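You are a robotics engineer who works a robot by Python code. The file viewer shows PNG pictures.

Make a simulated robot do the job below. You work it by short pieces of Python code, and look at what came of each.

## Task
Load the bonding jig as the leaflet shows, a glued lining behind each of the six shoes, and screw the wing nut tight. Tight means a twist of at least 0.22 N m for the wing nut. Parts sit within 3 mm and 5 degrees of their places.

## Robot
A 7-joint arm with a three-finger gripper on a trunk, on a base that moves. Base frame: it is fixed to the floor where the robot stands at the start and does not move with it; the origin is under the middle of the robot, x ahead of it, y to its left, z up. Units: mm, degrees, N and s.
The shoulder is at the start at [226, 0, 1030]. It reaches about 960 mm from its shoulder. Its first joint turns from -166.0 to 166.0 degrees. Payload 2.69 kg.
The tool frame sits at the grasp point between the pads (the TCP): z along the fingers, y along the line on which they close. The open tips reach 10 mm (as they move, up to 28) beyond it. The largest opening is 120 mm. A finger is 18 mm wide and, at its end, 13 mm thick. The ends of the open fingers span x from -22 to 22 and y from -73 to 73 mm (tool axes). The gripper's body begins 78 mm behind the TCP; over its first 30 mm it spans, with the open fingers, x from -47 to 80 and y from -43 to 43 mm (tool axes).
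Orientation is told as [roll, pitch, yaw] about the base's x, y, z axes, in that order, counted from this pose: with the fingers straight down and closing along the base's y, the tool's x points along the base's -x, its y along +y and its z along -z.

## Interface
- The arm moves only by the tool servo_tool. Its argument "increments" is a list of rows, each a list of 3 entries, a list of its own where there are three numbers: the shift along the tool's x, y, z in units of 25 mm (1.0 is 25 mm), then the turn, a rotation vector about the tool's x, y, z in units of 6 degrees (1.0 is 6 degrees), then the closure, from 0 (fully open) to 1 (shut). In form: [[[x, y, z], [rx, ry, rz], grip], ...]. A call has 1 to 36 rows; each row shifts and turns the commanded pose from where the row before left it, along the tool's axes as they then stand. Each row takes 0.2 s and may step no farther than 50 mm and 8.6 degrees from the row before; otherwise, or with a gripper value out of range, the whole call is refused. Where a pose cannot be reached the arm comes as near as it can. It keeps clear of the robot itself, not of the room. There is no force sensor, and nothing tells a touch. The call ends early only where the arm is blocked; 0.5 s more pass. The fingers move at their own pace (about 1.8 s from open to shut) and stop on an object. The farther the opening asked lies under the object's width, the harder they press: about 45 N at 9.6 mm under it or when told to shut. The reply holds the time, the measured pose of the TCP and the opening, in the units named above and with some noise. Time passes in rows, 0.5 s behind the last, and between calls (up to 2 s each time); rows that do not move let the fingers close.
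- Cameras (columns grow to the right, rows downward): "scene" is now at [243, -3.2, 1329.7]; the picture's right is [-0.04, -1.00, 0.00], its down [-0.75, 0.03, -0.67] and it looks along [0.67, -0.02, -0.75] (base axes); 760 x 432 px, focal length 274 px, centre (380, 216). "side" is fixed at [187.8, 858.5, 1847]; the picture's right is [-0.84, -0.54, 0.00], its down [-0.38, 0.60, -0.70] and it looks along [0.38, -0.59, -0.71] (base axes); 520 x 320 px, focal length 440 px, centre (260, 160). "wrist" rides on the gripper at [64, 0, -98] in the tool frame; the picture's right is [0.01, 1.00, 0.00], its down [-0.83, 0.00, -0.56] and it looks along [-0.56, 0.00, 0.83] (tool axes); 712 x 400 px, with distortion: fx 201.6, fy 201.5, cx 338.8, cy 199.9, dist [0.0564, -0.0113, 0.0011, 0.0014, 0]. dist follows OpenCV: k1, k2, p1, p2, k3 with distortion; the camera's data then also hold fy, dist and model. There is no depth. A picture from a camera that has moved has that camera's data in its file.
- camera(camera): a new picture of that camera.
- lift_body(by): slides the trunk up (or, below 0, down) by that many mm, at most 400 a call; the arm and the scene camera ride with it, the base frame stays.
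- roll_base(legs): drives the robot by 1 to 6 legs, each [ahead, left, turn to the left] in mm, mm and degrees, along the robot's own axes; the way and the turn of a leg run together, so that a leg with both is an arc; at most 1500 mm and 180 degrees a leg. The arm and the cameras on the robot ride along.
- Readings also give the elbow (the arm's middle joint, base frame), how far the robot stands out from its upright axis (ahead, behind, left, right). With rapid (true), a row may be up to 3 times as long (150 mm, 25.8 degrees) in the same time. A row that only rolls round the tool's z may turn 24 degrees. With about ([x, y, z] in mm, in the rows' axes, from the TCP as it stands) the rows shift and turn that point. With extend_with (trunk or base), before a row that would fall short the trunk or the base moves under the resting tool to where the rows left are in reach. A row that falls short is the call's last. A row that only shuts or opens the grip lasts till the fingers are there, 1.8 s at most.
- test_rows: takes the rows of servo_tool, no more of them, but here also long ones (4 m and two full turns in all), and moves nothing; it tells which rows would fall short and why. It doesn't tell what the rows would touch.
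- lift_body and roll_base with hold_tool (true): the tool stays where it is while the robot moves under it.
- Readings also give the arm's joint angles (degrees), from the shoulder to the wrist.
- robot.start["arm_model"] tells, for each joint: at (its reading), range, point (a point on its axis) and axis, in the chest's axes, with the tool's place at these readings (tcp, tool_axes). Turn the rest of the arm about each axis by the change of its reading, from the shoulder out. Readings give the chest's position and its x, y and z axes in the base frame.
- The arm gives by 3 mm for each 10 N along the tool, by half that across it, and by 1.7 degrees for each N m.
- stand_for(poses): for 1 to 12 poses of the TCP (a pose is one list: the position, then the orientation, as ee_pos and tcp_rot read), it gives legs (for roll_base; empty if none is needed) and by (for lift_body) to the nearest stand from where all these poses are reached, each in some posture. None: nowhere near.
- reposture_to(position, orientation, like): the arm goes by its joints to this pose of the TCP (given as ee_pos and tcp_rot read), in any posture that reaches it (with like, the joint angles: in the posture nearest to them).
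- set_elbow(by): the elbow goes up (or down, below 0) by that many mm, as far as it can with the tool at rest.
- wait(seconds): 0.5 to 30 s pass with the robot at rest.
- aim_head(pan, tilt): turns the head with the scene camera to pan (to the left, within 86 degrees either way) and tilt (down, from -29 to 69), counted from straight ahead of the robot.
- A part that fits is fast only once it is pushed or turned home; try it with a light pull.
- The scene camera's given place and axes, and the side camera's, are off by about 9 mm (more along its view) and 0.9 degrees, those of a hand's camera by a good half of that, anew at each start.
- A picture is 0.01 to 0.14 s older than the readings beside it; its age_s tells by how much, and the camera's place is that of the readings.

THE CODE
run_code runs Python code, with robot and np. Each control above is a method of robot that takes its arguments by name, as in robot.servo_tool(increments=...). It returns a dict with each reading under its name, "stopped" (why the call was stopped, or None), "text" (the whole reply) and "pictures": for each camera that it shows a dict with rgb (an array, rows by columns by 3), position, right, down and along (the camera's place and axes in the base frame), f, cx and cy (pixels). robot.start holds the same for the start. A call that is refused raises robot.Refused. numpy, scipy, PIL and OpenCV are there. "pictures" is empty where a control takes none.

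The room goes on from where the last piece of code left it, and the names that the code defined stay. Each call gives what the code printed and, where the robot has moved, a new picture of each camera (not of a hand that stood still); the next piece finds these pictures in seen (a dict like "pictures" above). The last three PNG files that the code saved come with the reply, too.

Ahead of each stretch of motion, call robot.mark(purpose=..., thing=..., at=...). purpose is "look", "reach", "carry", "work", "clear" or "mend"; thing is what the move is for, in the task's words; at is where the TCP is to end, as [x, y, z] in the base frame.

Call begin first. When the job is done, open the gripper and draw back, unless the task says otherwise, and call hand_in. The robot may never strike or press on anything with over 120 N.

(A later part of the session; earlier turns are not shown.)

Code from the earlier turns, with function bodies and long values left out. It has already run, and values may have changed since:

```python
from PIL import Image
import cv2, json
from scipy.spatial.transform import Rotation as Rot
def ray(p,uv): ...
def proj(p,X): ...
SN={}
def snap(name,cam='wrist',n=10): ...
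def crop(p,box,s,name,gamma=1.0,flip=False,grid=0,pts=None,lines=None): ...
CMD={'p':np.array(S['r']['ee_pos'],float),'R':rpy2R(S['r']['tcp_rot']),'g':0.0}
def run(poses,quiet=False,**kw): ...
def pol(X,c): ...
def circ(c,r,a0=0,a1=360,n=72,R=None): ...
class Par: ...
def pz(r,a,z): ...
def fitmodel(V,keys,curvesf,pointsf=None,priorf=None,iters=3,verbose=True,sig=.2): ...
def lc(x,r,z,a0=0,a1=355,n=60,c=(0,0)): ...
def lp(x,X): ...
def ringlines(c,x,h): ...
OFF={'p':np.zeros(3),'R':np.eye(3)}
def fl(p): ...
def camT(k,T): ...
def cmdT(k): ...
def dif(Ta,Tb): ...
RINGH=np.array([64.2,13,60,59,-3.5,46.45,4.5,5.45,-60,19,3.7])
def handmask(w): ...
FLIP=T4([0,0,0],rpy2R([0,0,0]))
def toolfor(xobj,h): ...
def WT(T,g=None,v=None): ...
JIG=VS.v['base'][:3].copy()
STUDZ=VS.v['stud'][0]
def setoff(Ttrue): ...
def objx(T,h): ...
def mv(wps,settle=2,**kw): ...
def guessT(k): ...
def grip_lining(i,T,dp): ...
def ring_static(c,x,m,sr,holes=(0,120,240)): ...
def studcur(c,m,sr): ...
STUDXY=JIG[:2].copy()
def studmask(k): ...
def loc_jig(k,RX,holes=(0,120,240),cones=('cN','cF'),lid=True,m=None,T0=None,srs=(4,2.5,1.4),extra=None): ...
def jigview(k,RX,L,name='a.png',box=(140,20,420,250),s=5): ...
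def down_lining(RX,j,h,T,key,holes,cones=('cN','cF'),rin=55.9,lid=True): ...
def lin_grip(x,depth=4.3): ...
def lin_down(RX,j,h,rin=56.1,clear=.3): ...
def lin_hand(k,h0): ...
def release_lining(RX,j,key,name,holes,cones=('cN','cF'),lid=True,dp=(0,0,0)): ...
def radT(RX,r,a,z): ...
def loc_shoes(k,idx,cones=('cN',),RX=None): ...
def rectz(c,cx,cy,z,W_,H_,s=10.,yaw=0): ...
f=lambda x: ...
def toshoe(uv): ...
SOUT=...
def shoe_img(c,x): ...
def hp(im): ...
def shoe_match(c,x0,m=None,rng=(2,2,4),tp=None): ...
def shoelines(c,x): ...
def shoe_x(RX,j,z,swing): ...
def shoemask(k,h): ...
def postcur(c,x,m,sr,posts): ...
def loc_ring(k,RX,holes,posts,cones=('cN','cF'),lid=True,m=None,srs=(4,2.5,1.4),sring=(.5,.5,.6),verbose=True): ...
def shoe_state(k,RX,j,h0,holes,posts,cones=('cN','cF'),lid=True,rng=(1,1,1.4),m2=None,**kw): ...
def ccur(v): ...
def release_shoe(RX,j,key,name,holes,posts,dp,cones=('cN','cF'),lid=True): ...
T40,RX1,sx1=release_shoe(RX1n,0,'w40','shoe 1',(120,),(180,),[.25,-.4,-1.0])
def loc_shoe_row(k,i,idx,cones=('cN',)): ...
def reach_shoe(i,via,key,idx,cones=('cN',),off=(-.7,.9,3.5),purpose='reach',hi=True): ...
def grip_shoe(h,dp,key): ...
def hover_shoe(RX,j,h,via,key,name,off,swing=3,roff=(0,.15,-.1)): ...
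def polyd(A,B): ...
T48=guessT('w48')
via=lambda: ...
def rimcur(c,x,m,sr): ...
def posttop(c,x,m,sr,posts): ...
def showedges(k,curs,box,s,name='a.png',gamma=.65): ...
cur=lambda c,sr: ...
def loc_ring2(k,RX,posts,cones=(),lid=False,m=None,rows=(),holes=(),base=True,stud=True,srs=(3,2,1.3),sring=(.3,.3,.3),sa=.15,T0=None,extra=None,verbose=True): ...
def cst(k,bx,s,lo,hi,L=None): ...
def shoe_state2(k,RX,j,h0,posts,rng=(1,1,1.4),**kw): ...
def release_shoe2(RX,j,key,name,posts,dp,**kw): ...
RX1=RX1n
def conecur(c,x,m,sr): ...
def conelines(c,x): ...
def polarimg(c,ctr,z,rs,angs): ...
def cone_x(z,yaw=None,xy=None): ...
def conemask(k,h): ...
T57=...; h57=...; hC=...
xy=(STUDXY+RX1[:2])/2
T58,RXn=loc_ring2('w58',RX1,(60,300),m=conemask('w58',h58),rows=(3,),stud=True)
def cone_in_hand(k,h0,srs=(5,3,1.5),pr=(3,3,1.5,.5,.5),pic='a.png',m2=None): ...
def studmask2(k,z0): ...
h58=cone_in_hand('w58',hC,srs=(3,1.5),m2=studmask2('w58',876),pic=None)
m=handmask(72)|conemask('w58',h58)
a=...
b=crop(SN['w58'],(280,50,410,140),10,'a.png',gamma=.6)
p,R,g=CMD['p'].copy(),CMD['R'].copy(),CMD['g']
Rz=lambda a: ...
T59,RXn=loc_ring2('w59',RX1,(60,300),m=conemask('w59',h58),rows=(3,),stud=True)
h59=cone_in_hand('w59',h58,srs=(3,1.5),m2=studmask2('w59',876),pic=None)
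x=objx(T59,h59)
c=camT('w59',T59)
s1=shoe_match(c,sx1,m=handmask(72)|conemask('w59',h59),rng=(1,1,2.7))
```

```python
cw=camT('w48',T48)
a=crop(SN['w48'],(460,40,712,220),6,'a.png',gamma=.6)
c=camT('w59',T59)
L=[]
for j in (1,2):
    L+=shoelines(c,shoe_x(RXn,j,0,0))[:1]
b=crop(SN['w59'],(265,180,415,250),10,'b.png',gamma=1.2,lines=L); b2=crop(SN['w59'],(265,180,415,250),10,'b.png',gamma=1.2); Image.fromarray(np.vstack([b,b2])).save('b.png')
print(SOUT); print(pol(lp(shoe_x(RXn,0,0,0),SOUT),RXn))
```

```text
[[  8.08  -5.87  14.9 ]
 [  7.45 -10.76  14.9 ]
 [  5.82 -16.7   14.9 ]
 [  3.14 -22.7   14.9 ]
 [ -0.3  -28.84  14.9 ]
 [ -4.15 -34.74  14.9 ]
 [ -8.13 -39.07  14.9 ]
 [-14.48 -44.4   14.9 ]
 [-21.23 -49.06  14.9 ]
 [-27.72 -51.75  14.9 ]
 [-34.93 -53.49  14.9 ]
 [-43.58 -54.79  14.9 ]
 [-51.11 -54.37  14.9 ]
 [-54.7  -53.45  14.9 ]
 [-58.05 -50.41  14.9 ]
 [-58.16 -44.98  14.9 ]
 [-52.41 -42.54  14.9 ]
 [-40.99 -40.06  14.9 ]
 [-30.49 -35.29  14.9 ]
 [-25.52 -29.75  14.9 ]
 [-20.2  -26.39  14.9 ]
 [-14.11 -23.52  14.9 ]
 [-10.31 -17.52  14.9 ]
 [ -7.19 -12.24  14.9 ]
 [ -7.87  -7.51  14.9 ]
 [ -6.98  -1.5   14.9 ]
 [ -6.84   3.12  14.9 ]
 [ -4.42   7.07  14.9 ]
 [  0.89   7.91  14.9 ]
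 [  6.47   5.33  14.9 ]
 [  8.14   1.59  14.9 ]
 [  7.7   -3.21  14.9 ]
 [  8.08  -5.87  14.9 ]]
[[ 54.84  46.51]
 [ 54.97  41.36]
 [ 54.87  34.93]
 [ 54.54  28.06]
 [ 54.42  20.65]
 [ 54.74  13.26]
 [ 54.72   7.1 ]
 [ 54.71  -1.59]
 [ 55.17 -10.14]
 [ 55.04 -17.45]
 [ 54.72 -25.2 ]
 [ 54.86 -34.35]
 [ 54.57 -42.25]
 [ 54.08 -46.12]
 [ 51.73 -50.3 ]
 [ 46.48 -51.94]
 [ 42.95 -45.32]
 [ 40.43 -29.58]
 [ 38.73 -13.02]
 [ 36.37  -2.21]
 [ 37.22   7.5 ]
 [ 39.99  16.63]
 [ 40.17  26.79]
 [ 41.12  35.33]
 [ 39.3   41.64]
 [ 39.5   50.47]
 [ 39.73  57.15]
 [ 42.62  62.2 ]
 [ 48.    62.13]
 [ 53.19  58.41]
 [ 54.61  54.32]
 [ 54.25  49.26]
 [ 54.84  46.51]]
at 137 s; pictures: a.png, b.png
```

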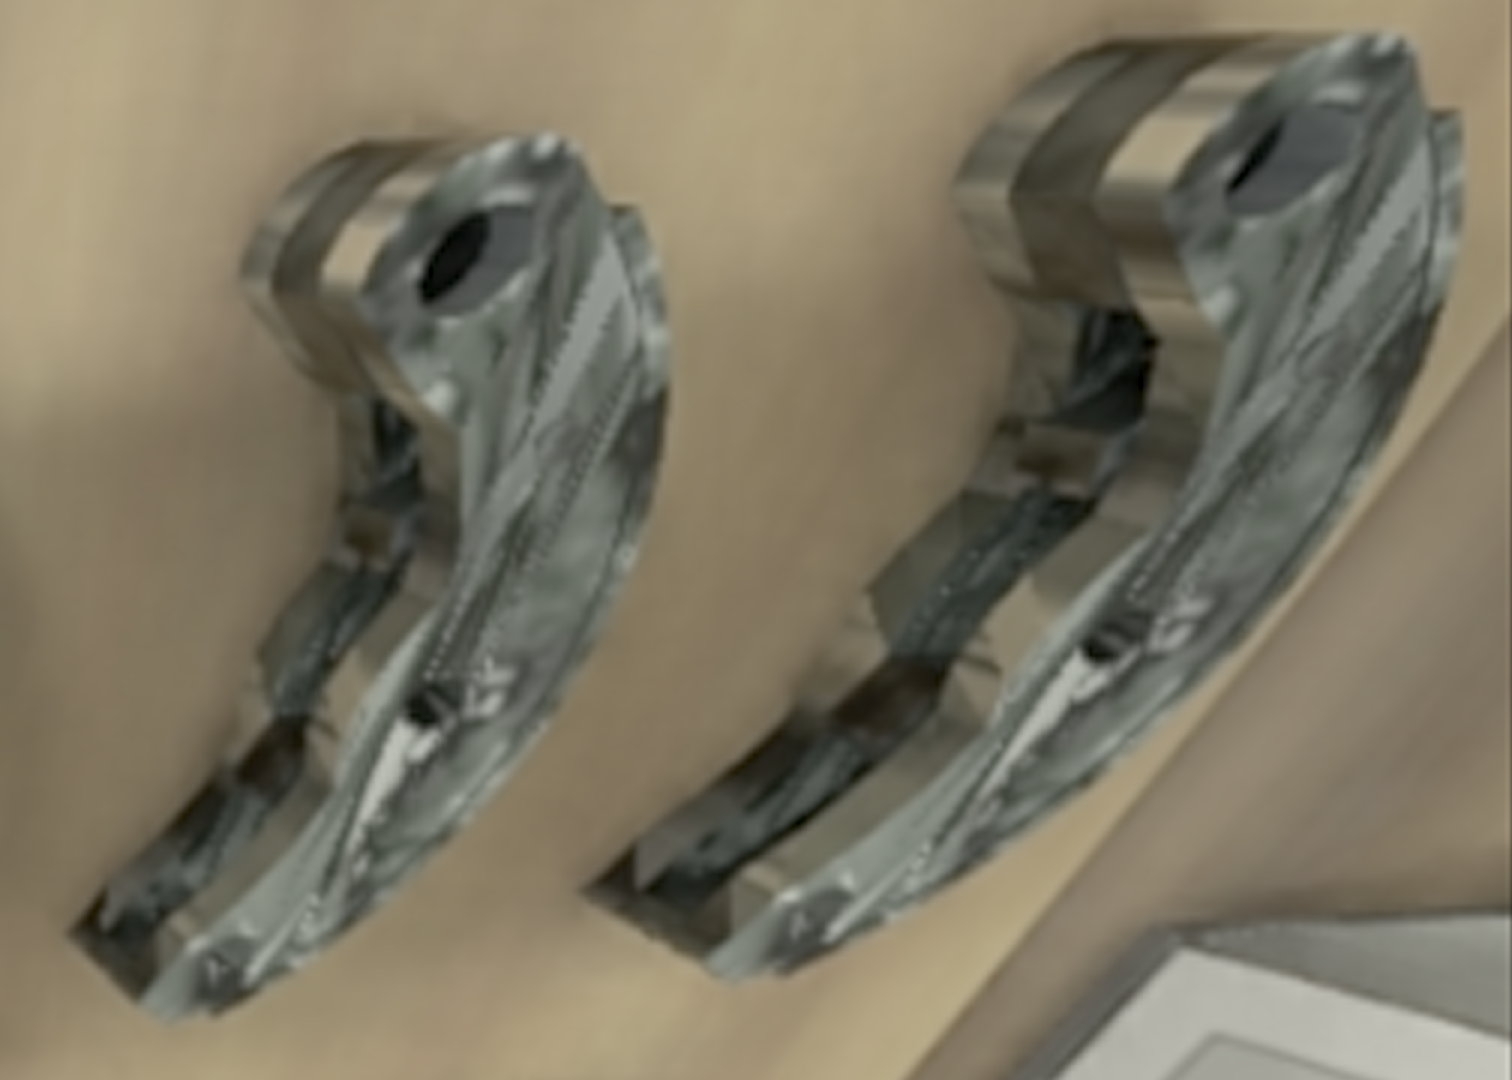

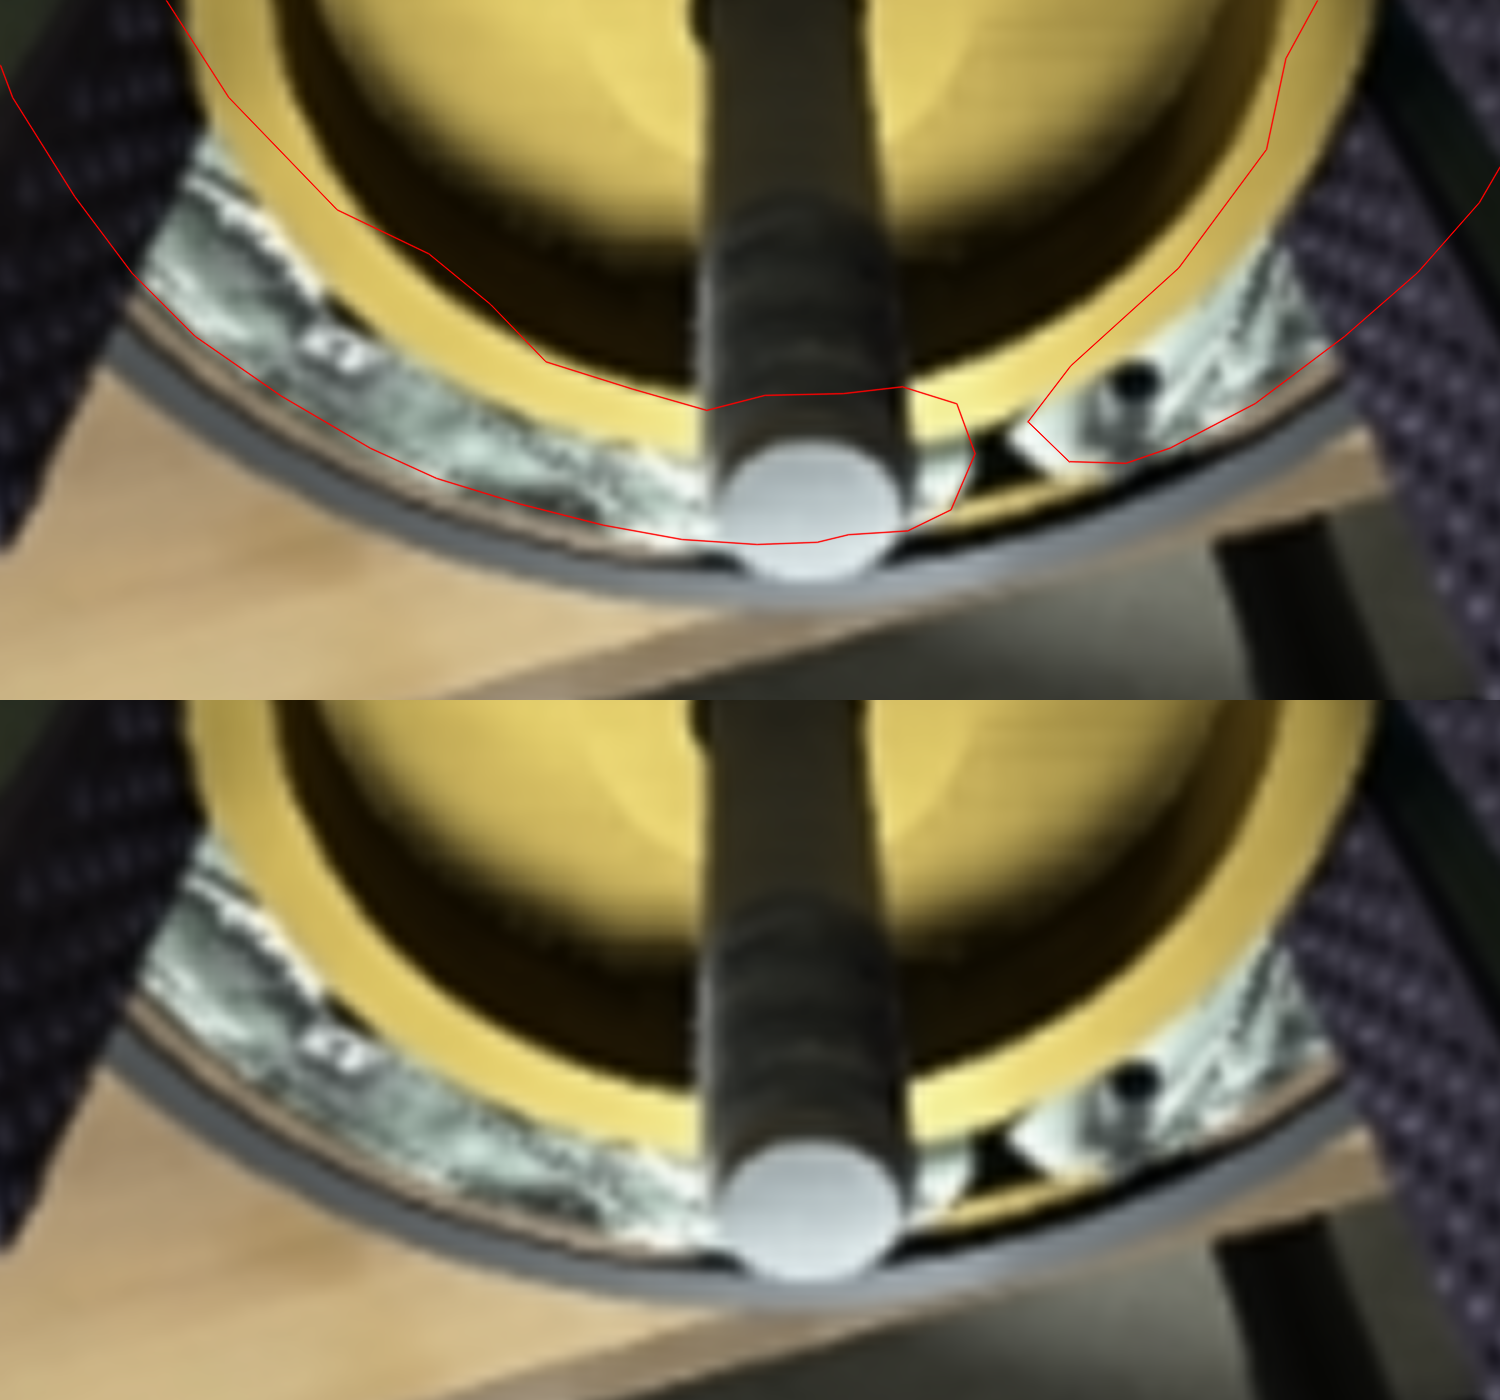

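```python
R=CMD['R'].copy(); g=CMD['g']
pc=np.r_[np.array([649.0,57.6])-[-.55,-1.1]+(toolfor(cone_x(870),h59)[:2,3]-STUDXY),CMD['p'][2]]; print(pc,CMD['p'])
ps=[(pc+pz(1.8,a,0),R,g) for a in (180,180,240,300,0,60,120,180)]+[(pc,R,g)]*2
run(ps)
snap('w60',n=14); OFF['p']=np.array([-.6,-1.1,4.6])
T60,RXn=loc_ring2('w60',RX1,(60,300),m=conemask('w60',h58),rows=(3,),stud=True,sring=(.5,.5,1))
h60=cone_in_hand('w60',h58,srs=(3,1.5),m2=studmask2('w60',873),pic=None); x=objx(T60,h60); print('cone',x,'bottom over floor',x[2]-15-RX1[2],'T-cmd',dif(T60,cmdT('w60')),RXn)
c=camT('w60',T60); s1=shoe_match(c,shoe_x(RXn,0,0,0),m=handmask(72)|conemask('w60',h60),rng=(1,1,2.7)); print(s1-shoe_x(RXn,0,0,0))
crop(SN['w60'],(220,30,470,260),5,'a.png',gamma=.7);
```

```text
[649.3   58.95 888.07] [649.58  58.91 888.07]
t 138.8 pos [648.2, 59.1, 892.7] rot [0.4, 0.2, 162.6] w 71.5 err [-1.1   0.15  4.63] [ 0.65 -0.1  -0.24] q [36.1, 105.4, -77.2, 136.8, -70.2, 87.7, 119.6] elb [691.2, -301.7, 1133.5] chest [291.9, -124.4, 1029.1]
d [-0.17  0.61  0.19  0.09 -0.24 -0.27] +- [0.05 0.06 0.04 0.03 0.04 0.02]
r [-0.21 -0.16  0.4 ] +- [0.03 0.05 0.12]
edges [(33, 0.1), (40, 0.13), (29, 0.12), (6, 0.48), (7, 0.52), (14, 0.12), (7, 0.27), (5, 0.41), (9, 0.21), (29, 0.1)]
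a [ -0.31  -0.03 -17.61  -0.66   0.26] +- [0.12 0.06 0.26 0.21 0.34]
edges [(18, 0.31), (14, 0.1), (15, 0.12), (0, None), (6, 0.13)]
cone [648.91  58.05 877.03   0.22  -0.65 162.32] bottom over floor 12.373278189157759 T-cmd [-0.76 -0.73  6.56  0.77 -0.24 -0.52] [648.68  57.75 849.65   0.     0.    -8.26]
shoe match 0.82 [678.44  94.05 849.65   0.     0.    51.02]
[ 0.99 -0.18  0.    0.    0.   -0.72]
at 139 s; pictures: scene, wrist, side, a.png
```

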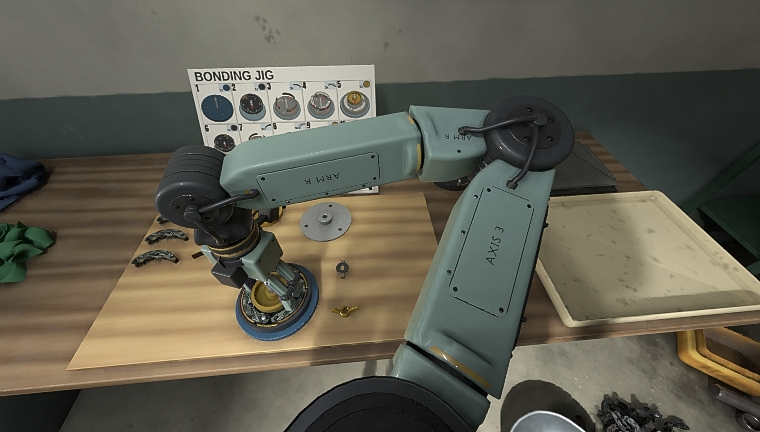

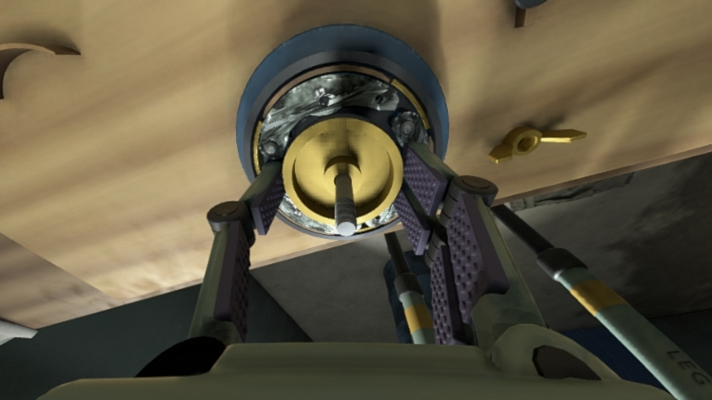

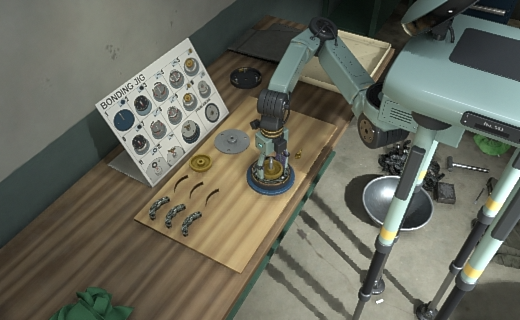

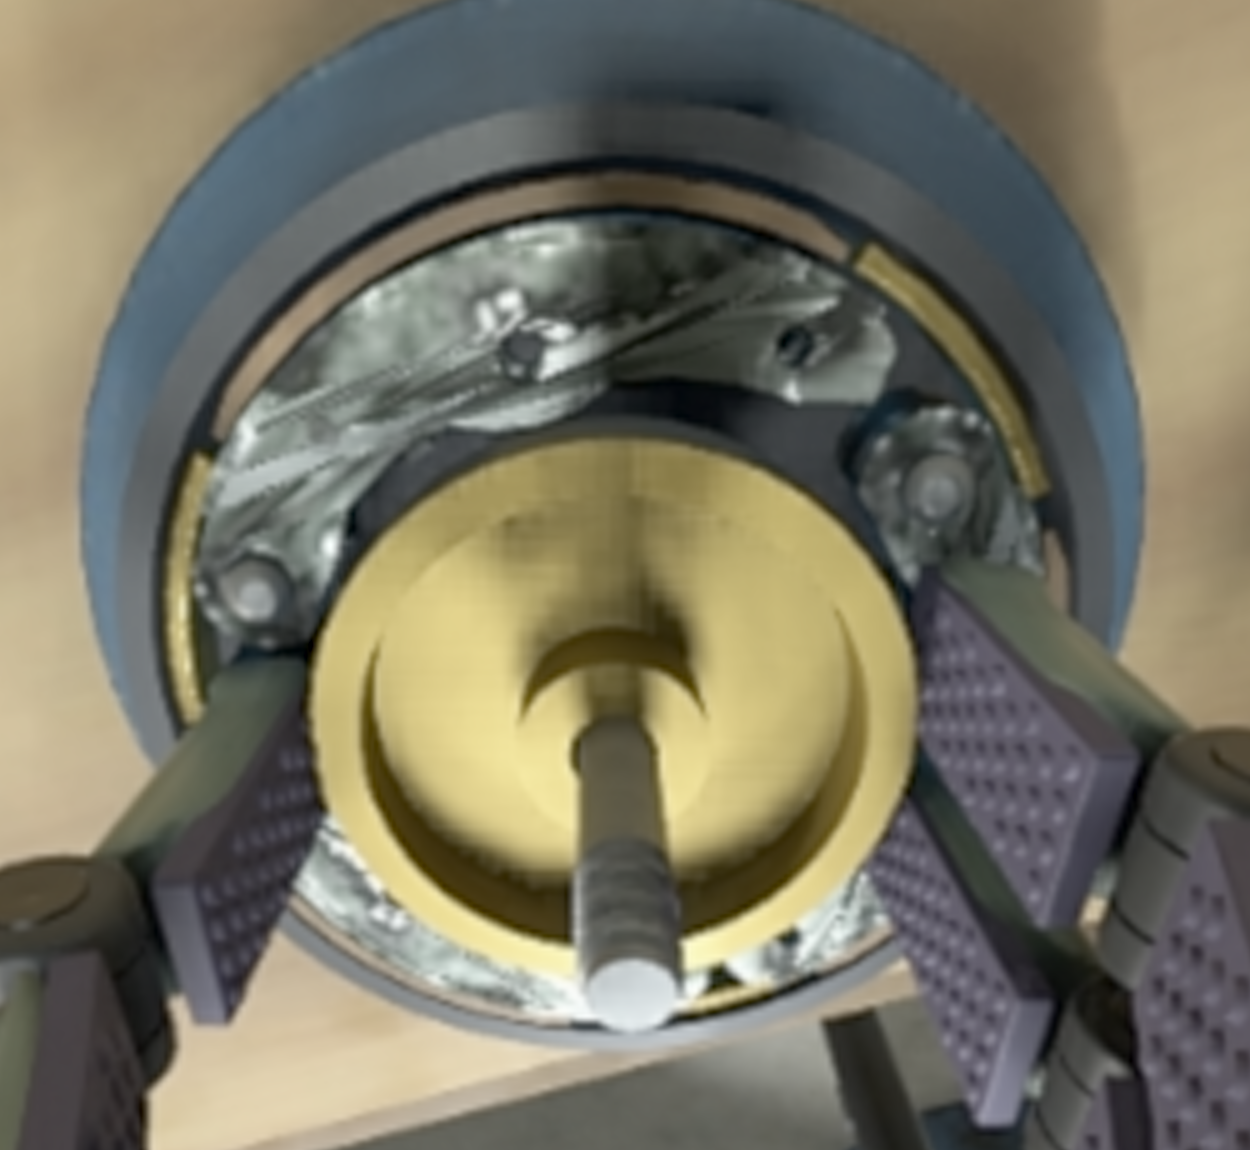

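```python
def onx(c,uv,x):
    d=ray(c,uv); t=(x-c['position'][0])/d[:,0]; return c['position']+d*t[:,None]
ct=camT('w60',np.eye(4))
ims=[]
for k in ('w57','w60'):
    ims.append(np.hstack([crop(SN[k],(250,145,300,195),12,'t.png',gamma=.5,grid=5),crop(SN[k],(390,130,440,180),12,'t.png',gamma=.5,grid=5)]))
Image.fromarray(np.vstack(ims)).save('a.png')
for z in (22,24,26,28,30): print(z,proj(ct,[[9,-36,z],[9,-49,z],[22,36,z],[22,49,z]]).round(1).tolist())
```

```text
22 [[283.0, 164.0], [261.3, 163.8], [406.1, 143.4], [429.4, 143.3]]
24 [[283.8, 162.7], [262.3, 162.4], [405.2, 142.2], [428.1, 142.2]]
26 [[284.5, 161.4], [263.3, 161.1], [404.2, 141.1], [426.8, 141.1]]
28 [[285.2, 160.1], [264.3, 159.9], [403.3, 140.1], [425.6, 140.0]]
30 [[285.9, 158.9], [265.2, 158.6], [402.5, 139.0], [424.4, 138.9]]
at 139 s; pictures: t.png, a.png
```

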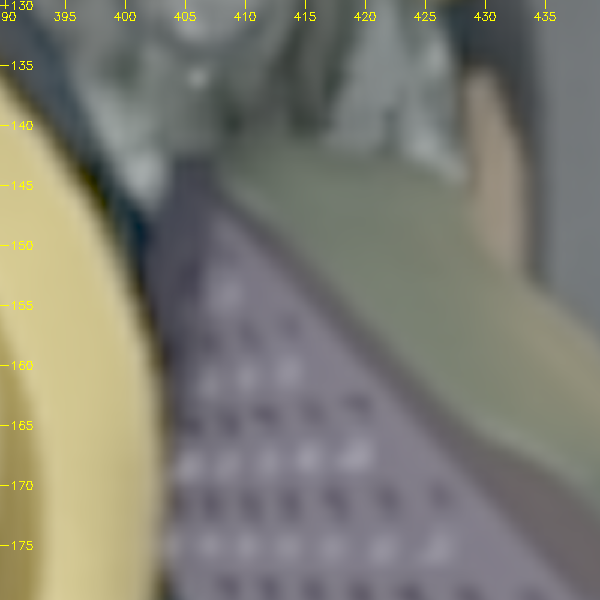

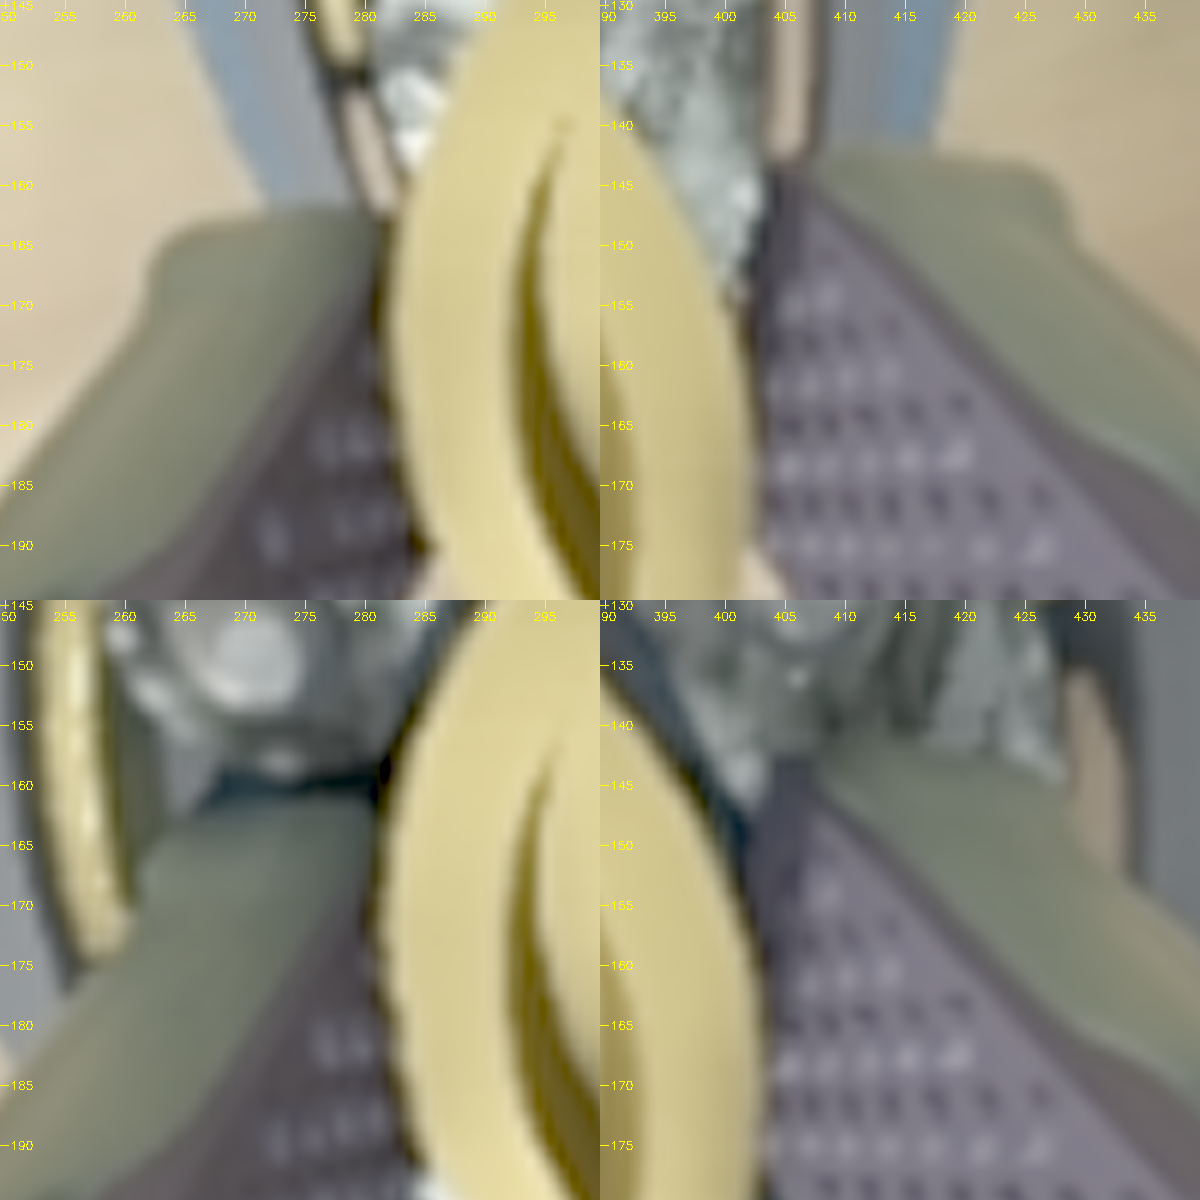

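```python
ims=[];im2=[]
for k in ('w58','w59','w60'):
    ims.append(crop(SN[k],(280,85,400,135),10,'t.png',gamma=.55))
    im2.append(crop(SN[k],(270,185,410,245),8.5,'t.png',gamma=1.3))
Image.fromarray(np.vstack(ims)).save('a.png'); Image.fromarray(np.vstack(im2)).save('b.png')
snap('s60','scene',24); snap('d60','side',24)
a=crop(SN['s60'],(228,250,328,345),8,'t.png',gamma=.7); b=crop(SN['d60'],(240,145,303,205),760/60,'t.png',gamma=.7); Image.fromarray(np.hstack([a,b[:a.shape[0]]])).save('t.png')
```

```text
at 139 s; pictures: a.png, b.png, t.png
```

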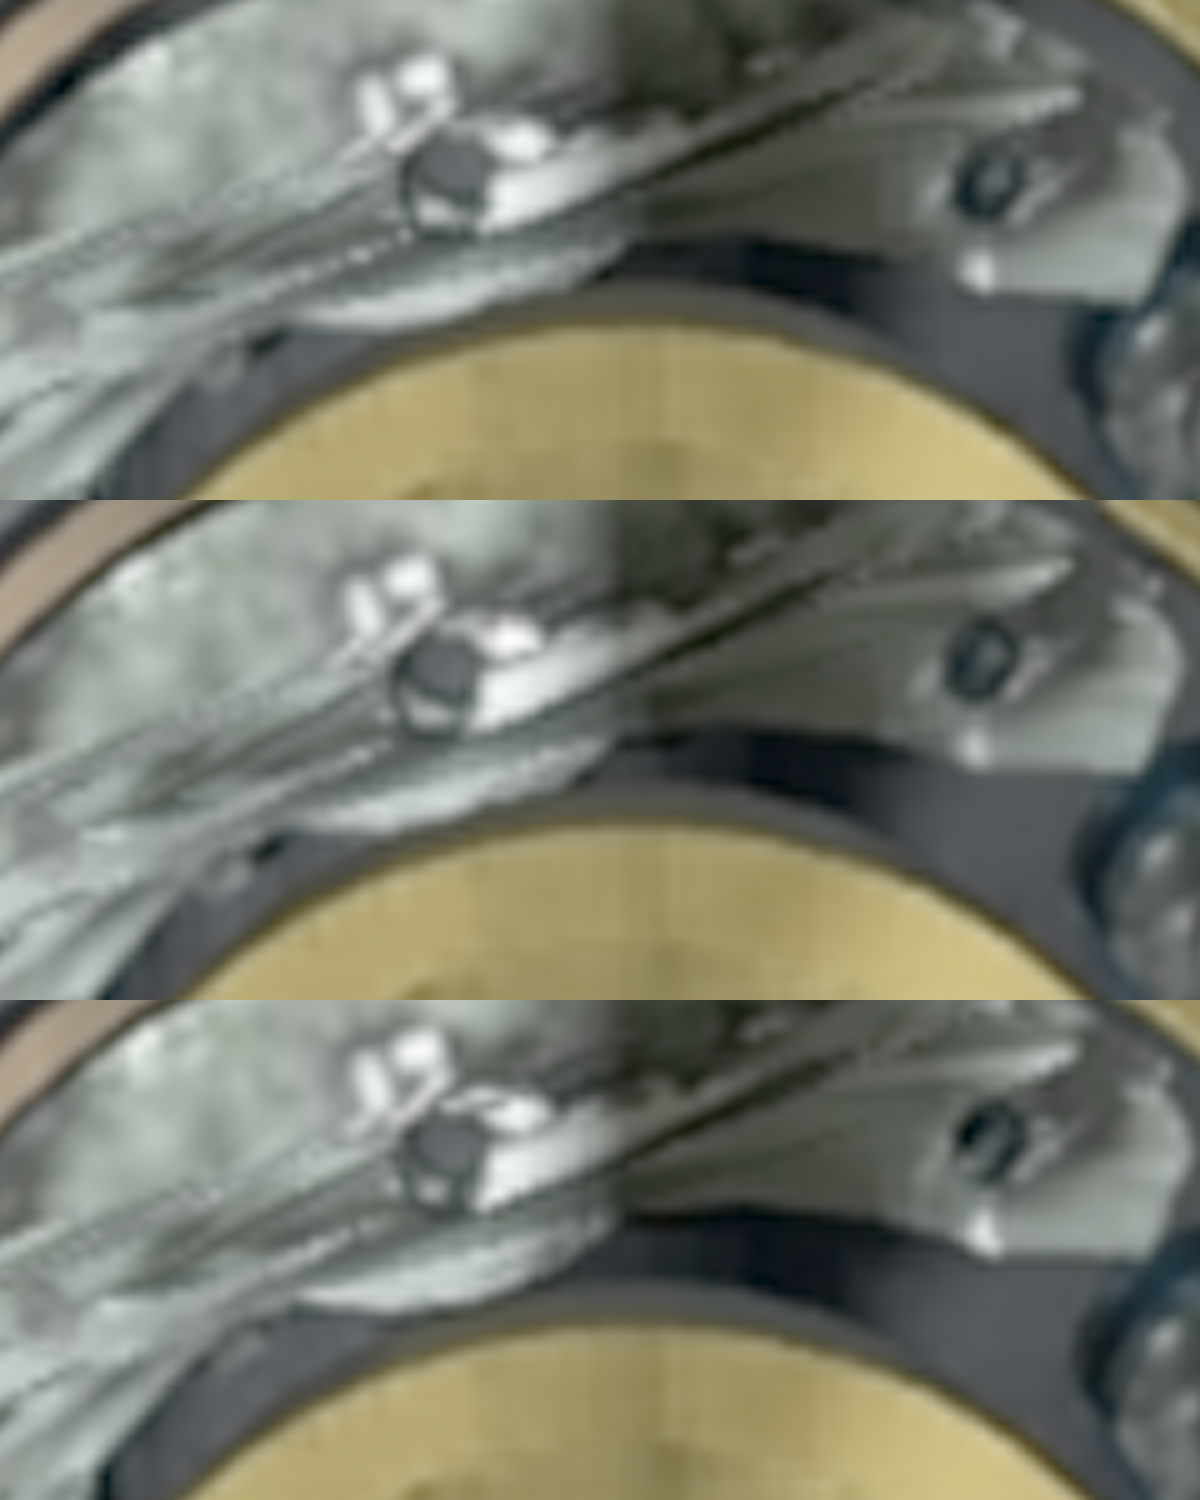

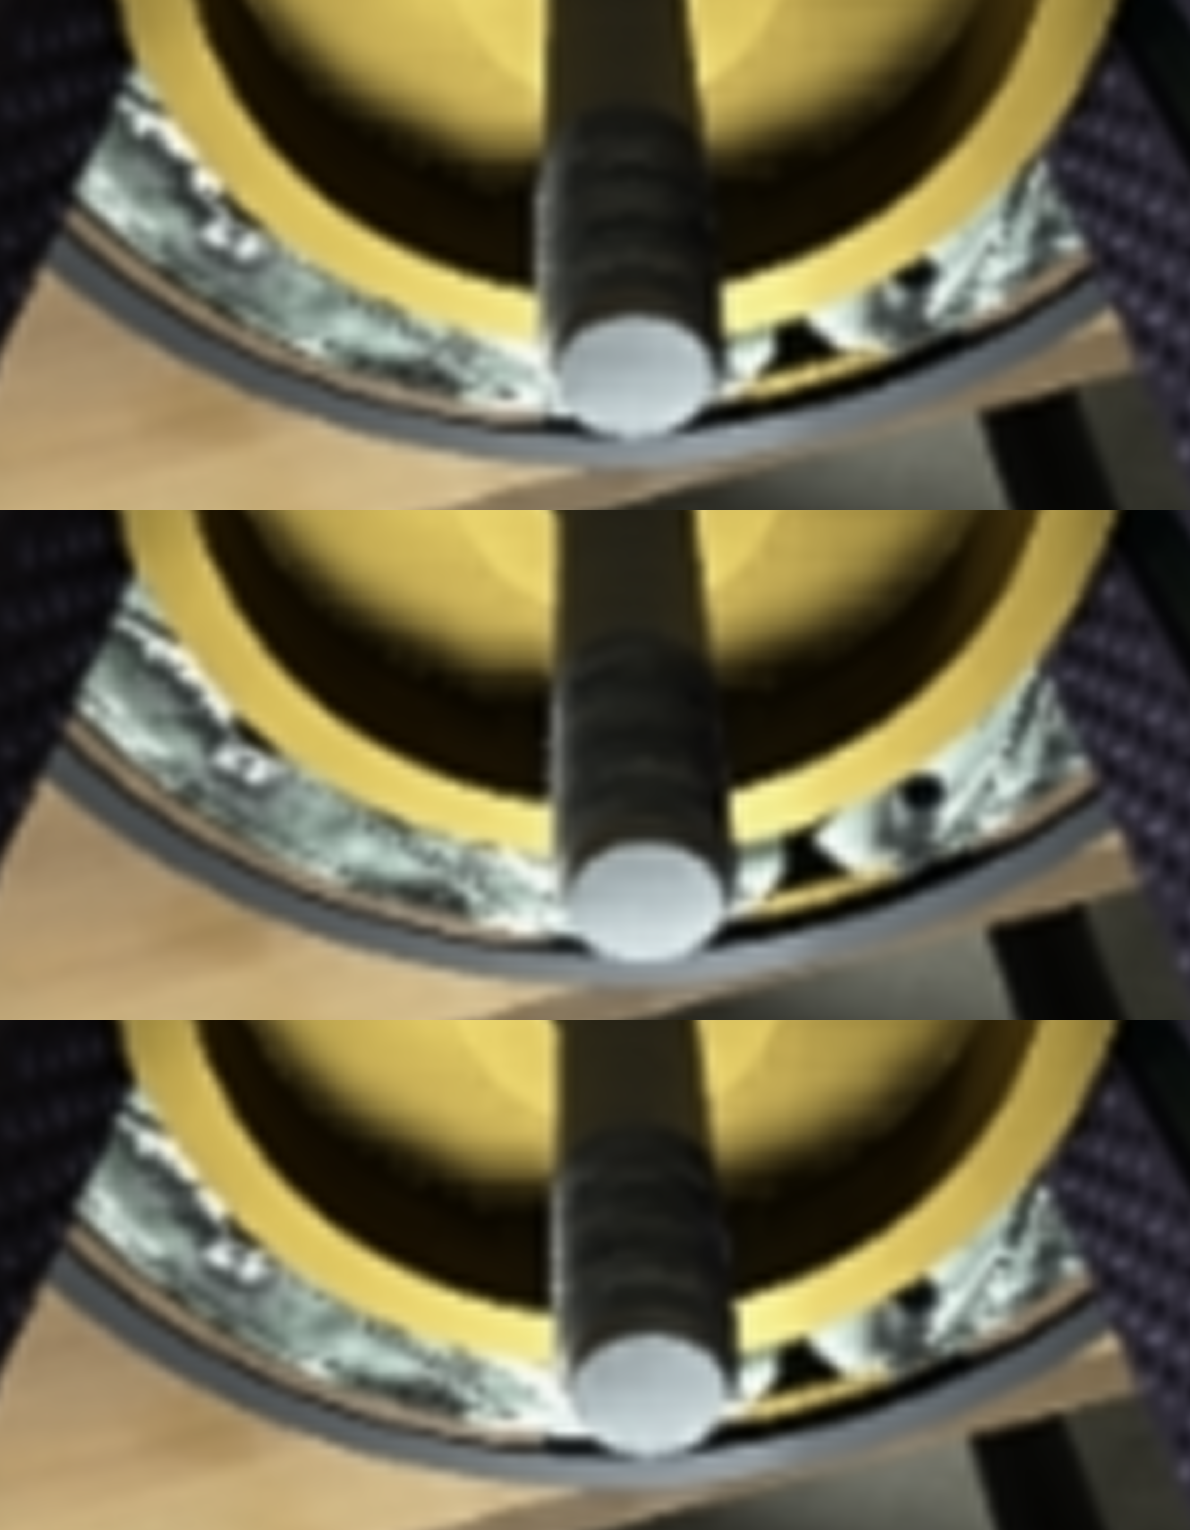

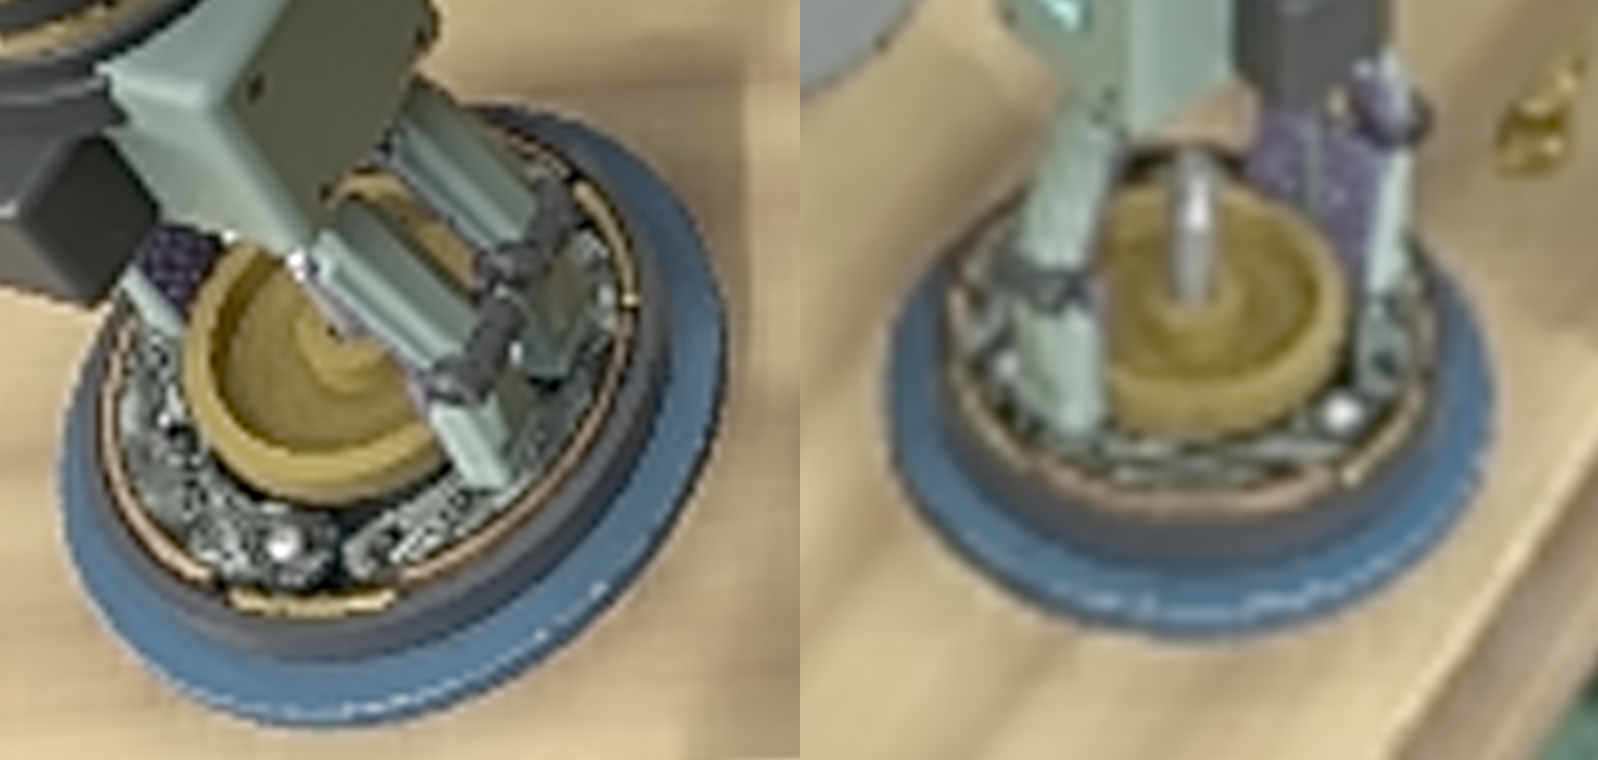

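```python
pc2=pc+[.3,-.25,0]
ps=[]
for a in (242,2,122): ps+=[(pc2+pz(3.2,a,0),R,g)]*3+[(pc2,R,g)]
ps+=[(pc2+pz(1.,302,0),R,g),(pc2,R,g),(pc2,R,g)]
run(ps)
snap('w61',n=14); OFF['p']=np.array([-.6,-1.1,4.6])
T61,RXn=loc_ring2('w61',RX1,(60,300),m=conemask('w61',h58),rows=(3,),stud=True,sring=(.5,.5,1))
h61=cone_in_hand('w61',h58,srs=(3,1.5),m2=studmask2('w61',873),pic=None); x=objx(T61,h61); print('cone',x,'bottom over floor',x[2]-15-RX1[2],'T-cmd',dif(T61,cmdT('w61')),RXn)
c=camT('w61',T61); s1=shoe_match(c,shoe_x(RXn,0,0,0),m=handmask(72)|conemask('w61',h61),rng=(1,1,2.7)); print(s1-shoe_x(RXn,0,0,0))
crop(SN['w61'],(220,30,470,260),5,'a.png',gamma=.7);
```

```text
t 141.9 pos [647.6, 55.8, 891.7] rot [0.4, 0.1, 162.7] w 71.5 err [-2.   -2.9   3.63] [ 0.68 -0.   -0.14] q [36.3, 105.4, -77.2, 136.9, -70.1, 87.7, 119.3] elb [690.4, -299.2, 1131.2] chest [291.9, -124.5, 1029.1]
d [ 0.03  0.9   0.61  0.18 -0.15 -0.17] +- [0.06 0.06 0.05 0.04 0.05 0.02]
r [-0.22 -0.24  0.42] +- [0.04 0.05 0.11]
edges [(33, 0.1), (40, 0.16), (30, 0.14), (6, 0.23), (9, 0.62), (12, 0.13), (7, 0.2), (5, 0.19), (10, 0.35), (29, 0.13)]
a [ -0.28   0.   -17.78  -0.45  -0.03] +- [0.09 0.06 0.22 0.2  0.31]
edges [(17, 0.23), (14, 0.09), (16, 0.17), (0, None), (5, 0.15)]
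cone [648.92  56.76 876.78   0.25  -0.18 162.52] bottom over floor 12.127497206240832 T-cmd [-0.97 -1.79  6.48  0.9  -0.1  -0.32] [648.67  57.67 849.65   0.     0.    -8.24]
shoe match 0.8 [678.4   94.01 849.65   0.     0.    51.03]
[ 0.98 -0.15  0.    0.    0.   -0.73]
at 142 s; pictures: scene, wrist, side, a.png
```

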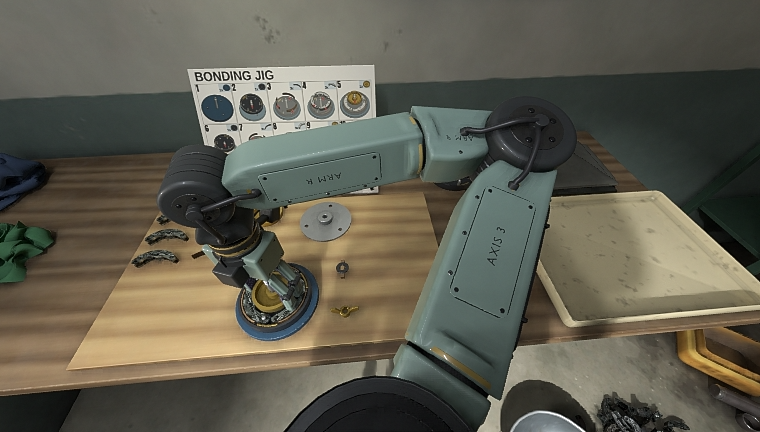

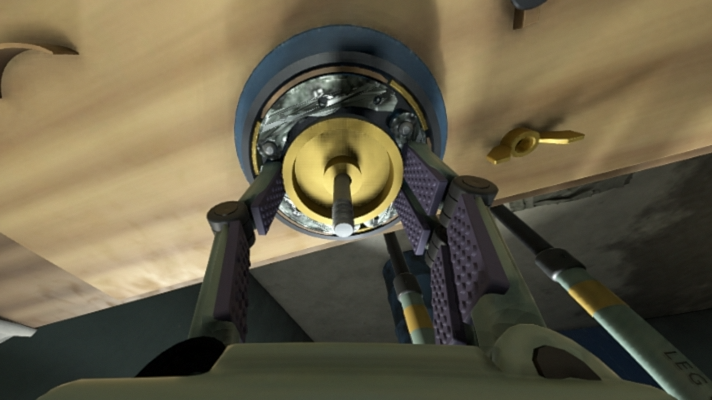

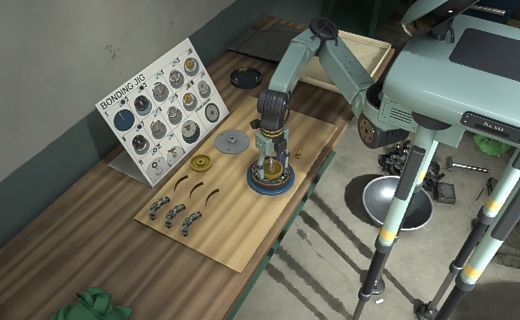

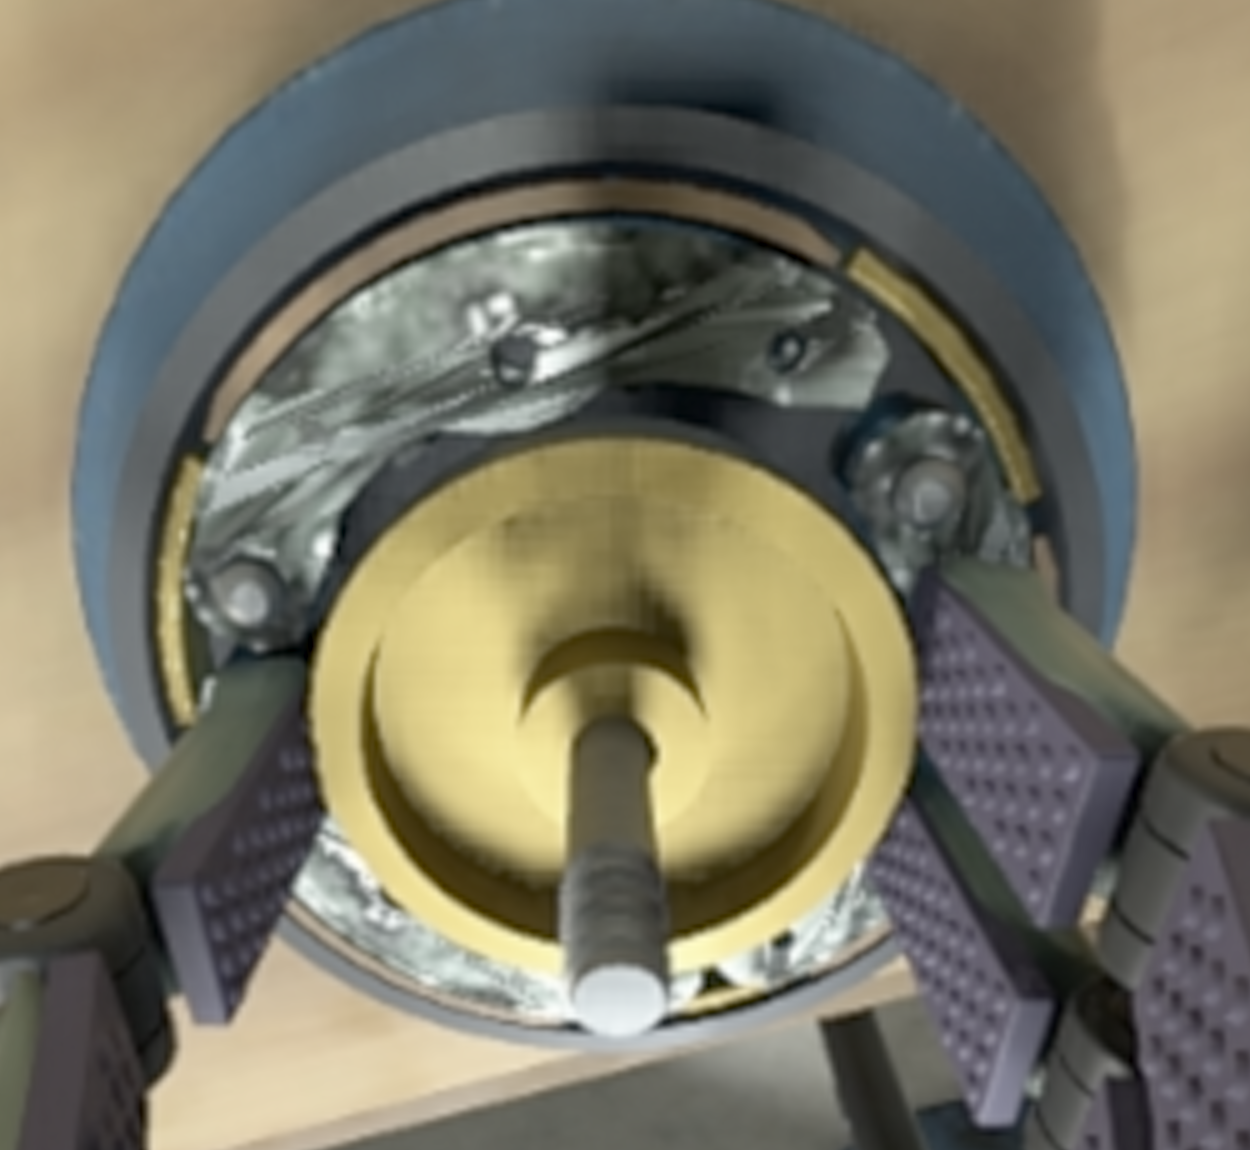

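```python
ks=[k for k in SN if SN[k]['cam']=='wrist']; print(ks); print([k for k in SN if SN[k]['cam']!='wrist'])
ims=[]
for k in ks[:48]:
    im=cv2.resize(SN[k]['rgb'],(267,150),interpolation=cv2.INTER_AREA).copy(); cv2.putText(im,k,(3,14),0,.5,(255,0,0),1); ims.append(im)
while len(ims)%6: ims.append(ims[0]*0)
Image.fromarray(np.vstack([np.hstack(ims[i:i+6]) for i in range(0,len(ims),6)])).save('a.png')
r=robot.test_rows(increments=[[[0,0,.3],[0,0,0],float(CMD['g'])]]); print(r['text'])
```

```text
['w1', 'w2', 'w3', 'w0', 'w4', 'w5', 'w6', 'w7', 'w8', 'w9', 'w10', 'w11', 'w12', 'w13', 'w14', 'w15', 'w16', 'w17', 'w18', 'w19', 'w20', 'w21', 'w22', 'w23', 'w24', 'w25', 'w26', 'w27', 'w28', 'w29', 'w30', 'w31', 'w32', 'w33', 'w34', 'w35', 'w36', 'w37', 'w38', 'w39', 'w40', 'w41', 'w42', 'w43', 'w44', 'w45', 'w46', 'w47', 'w48', 'w49', 'w50', 'w51', 'w52', 'w53', 'w54', 'w55', 'w56', 'w57', 'w58', 'w59', 'w60', 'w61']
['s1', 'd1', 's2', 'd2', 's3', 'd3', 's4', 'd4', 's8', 'd8', 's14', 's15', 's17', 's20', 's22', 's40', 's41', 'd41', 's60', 'd60']
every row is in reach
at 142 s; pictures: scene, wrist, side, a.png
```

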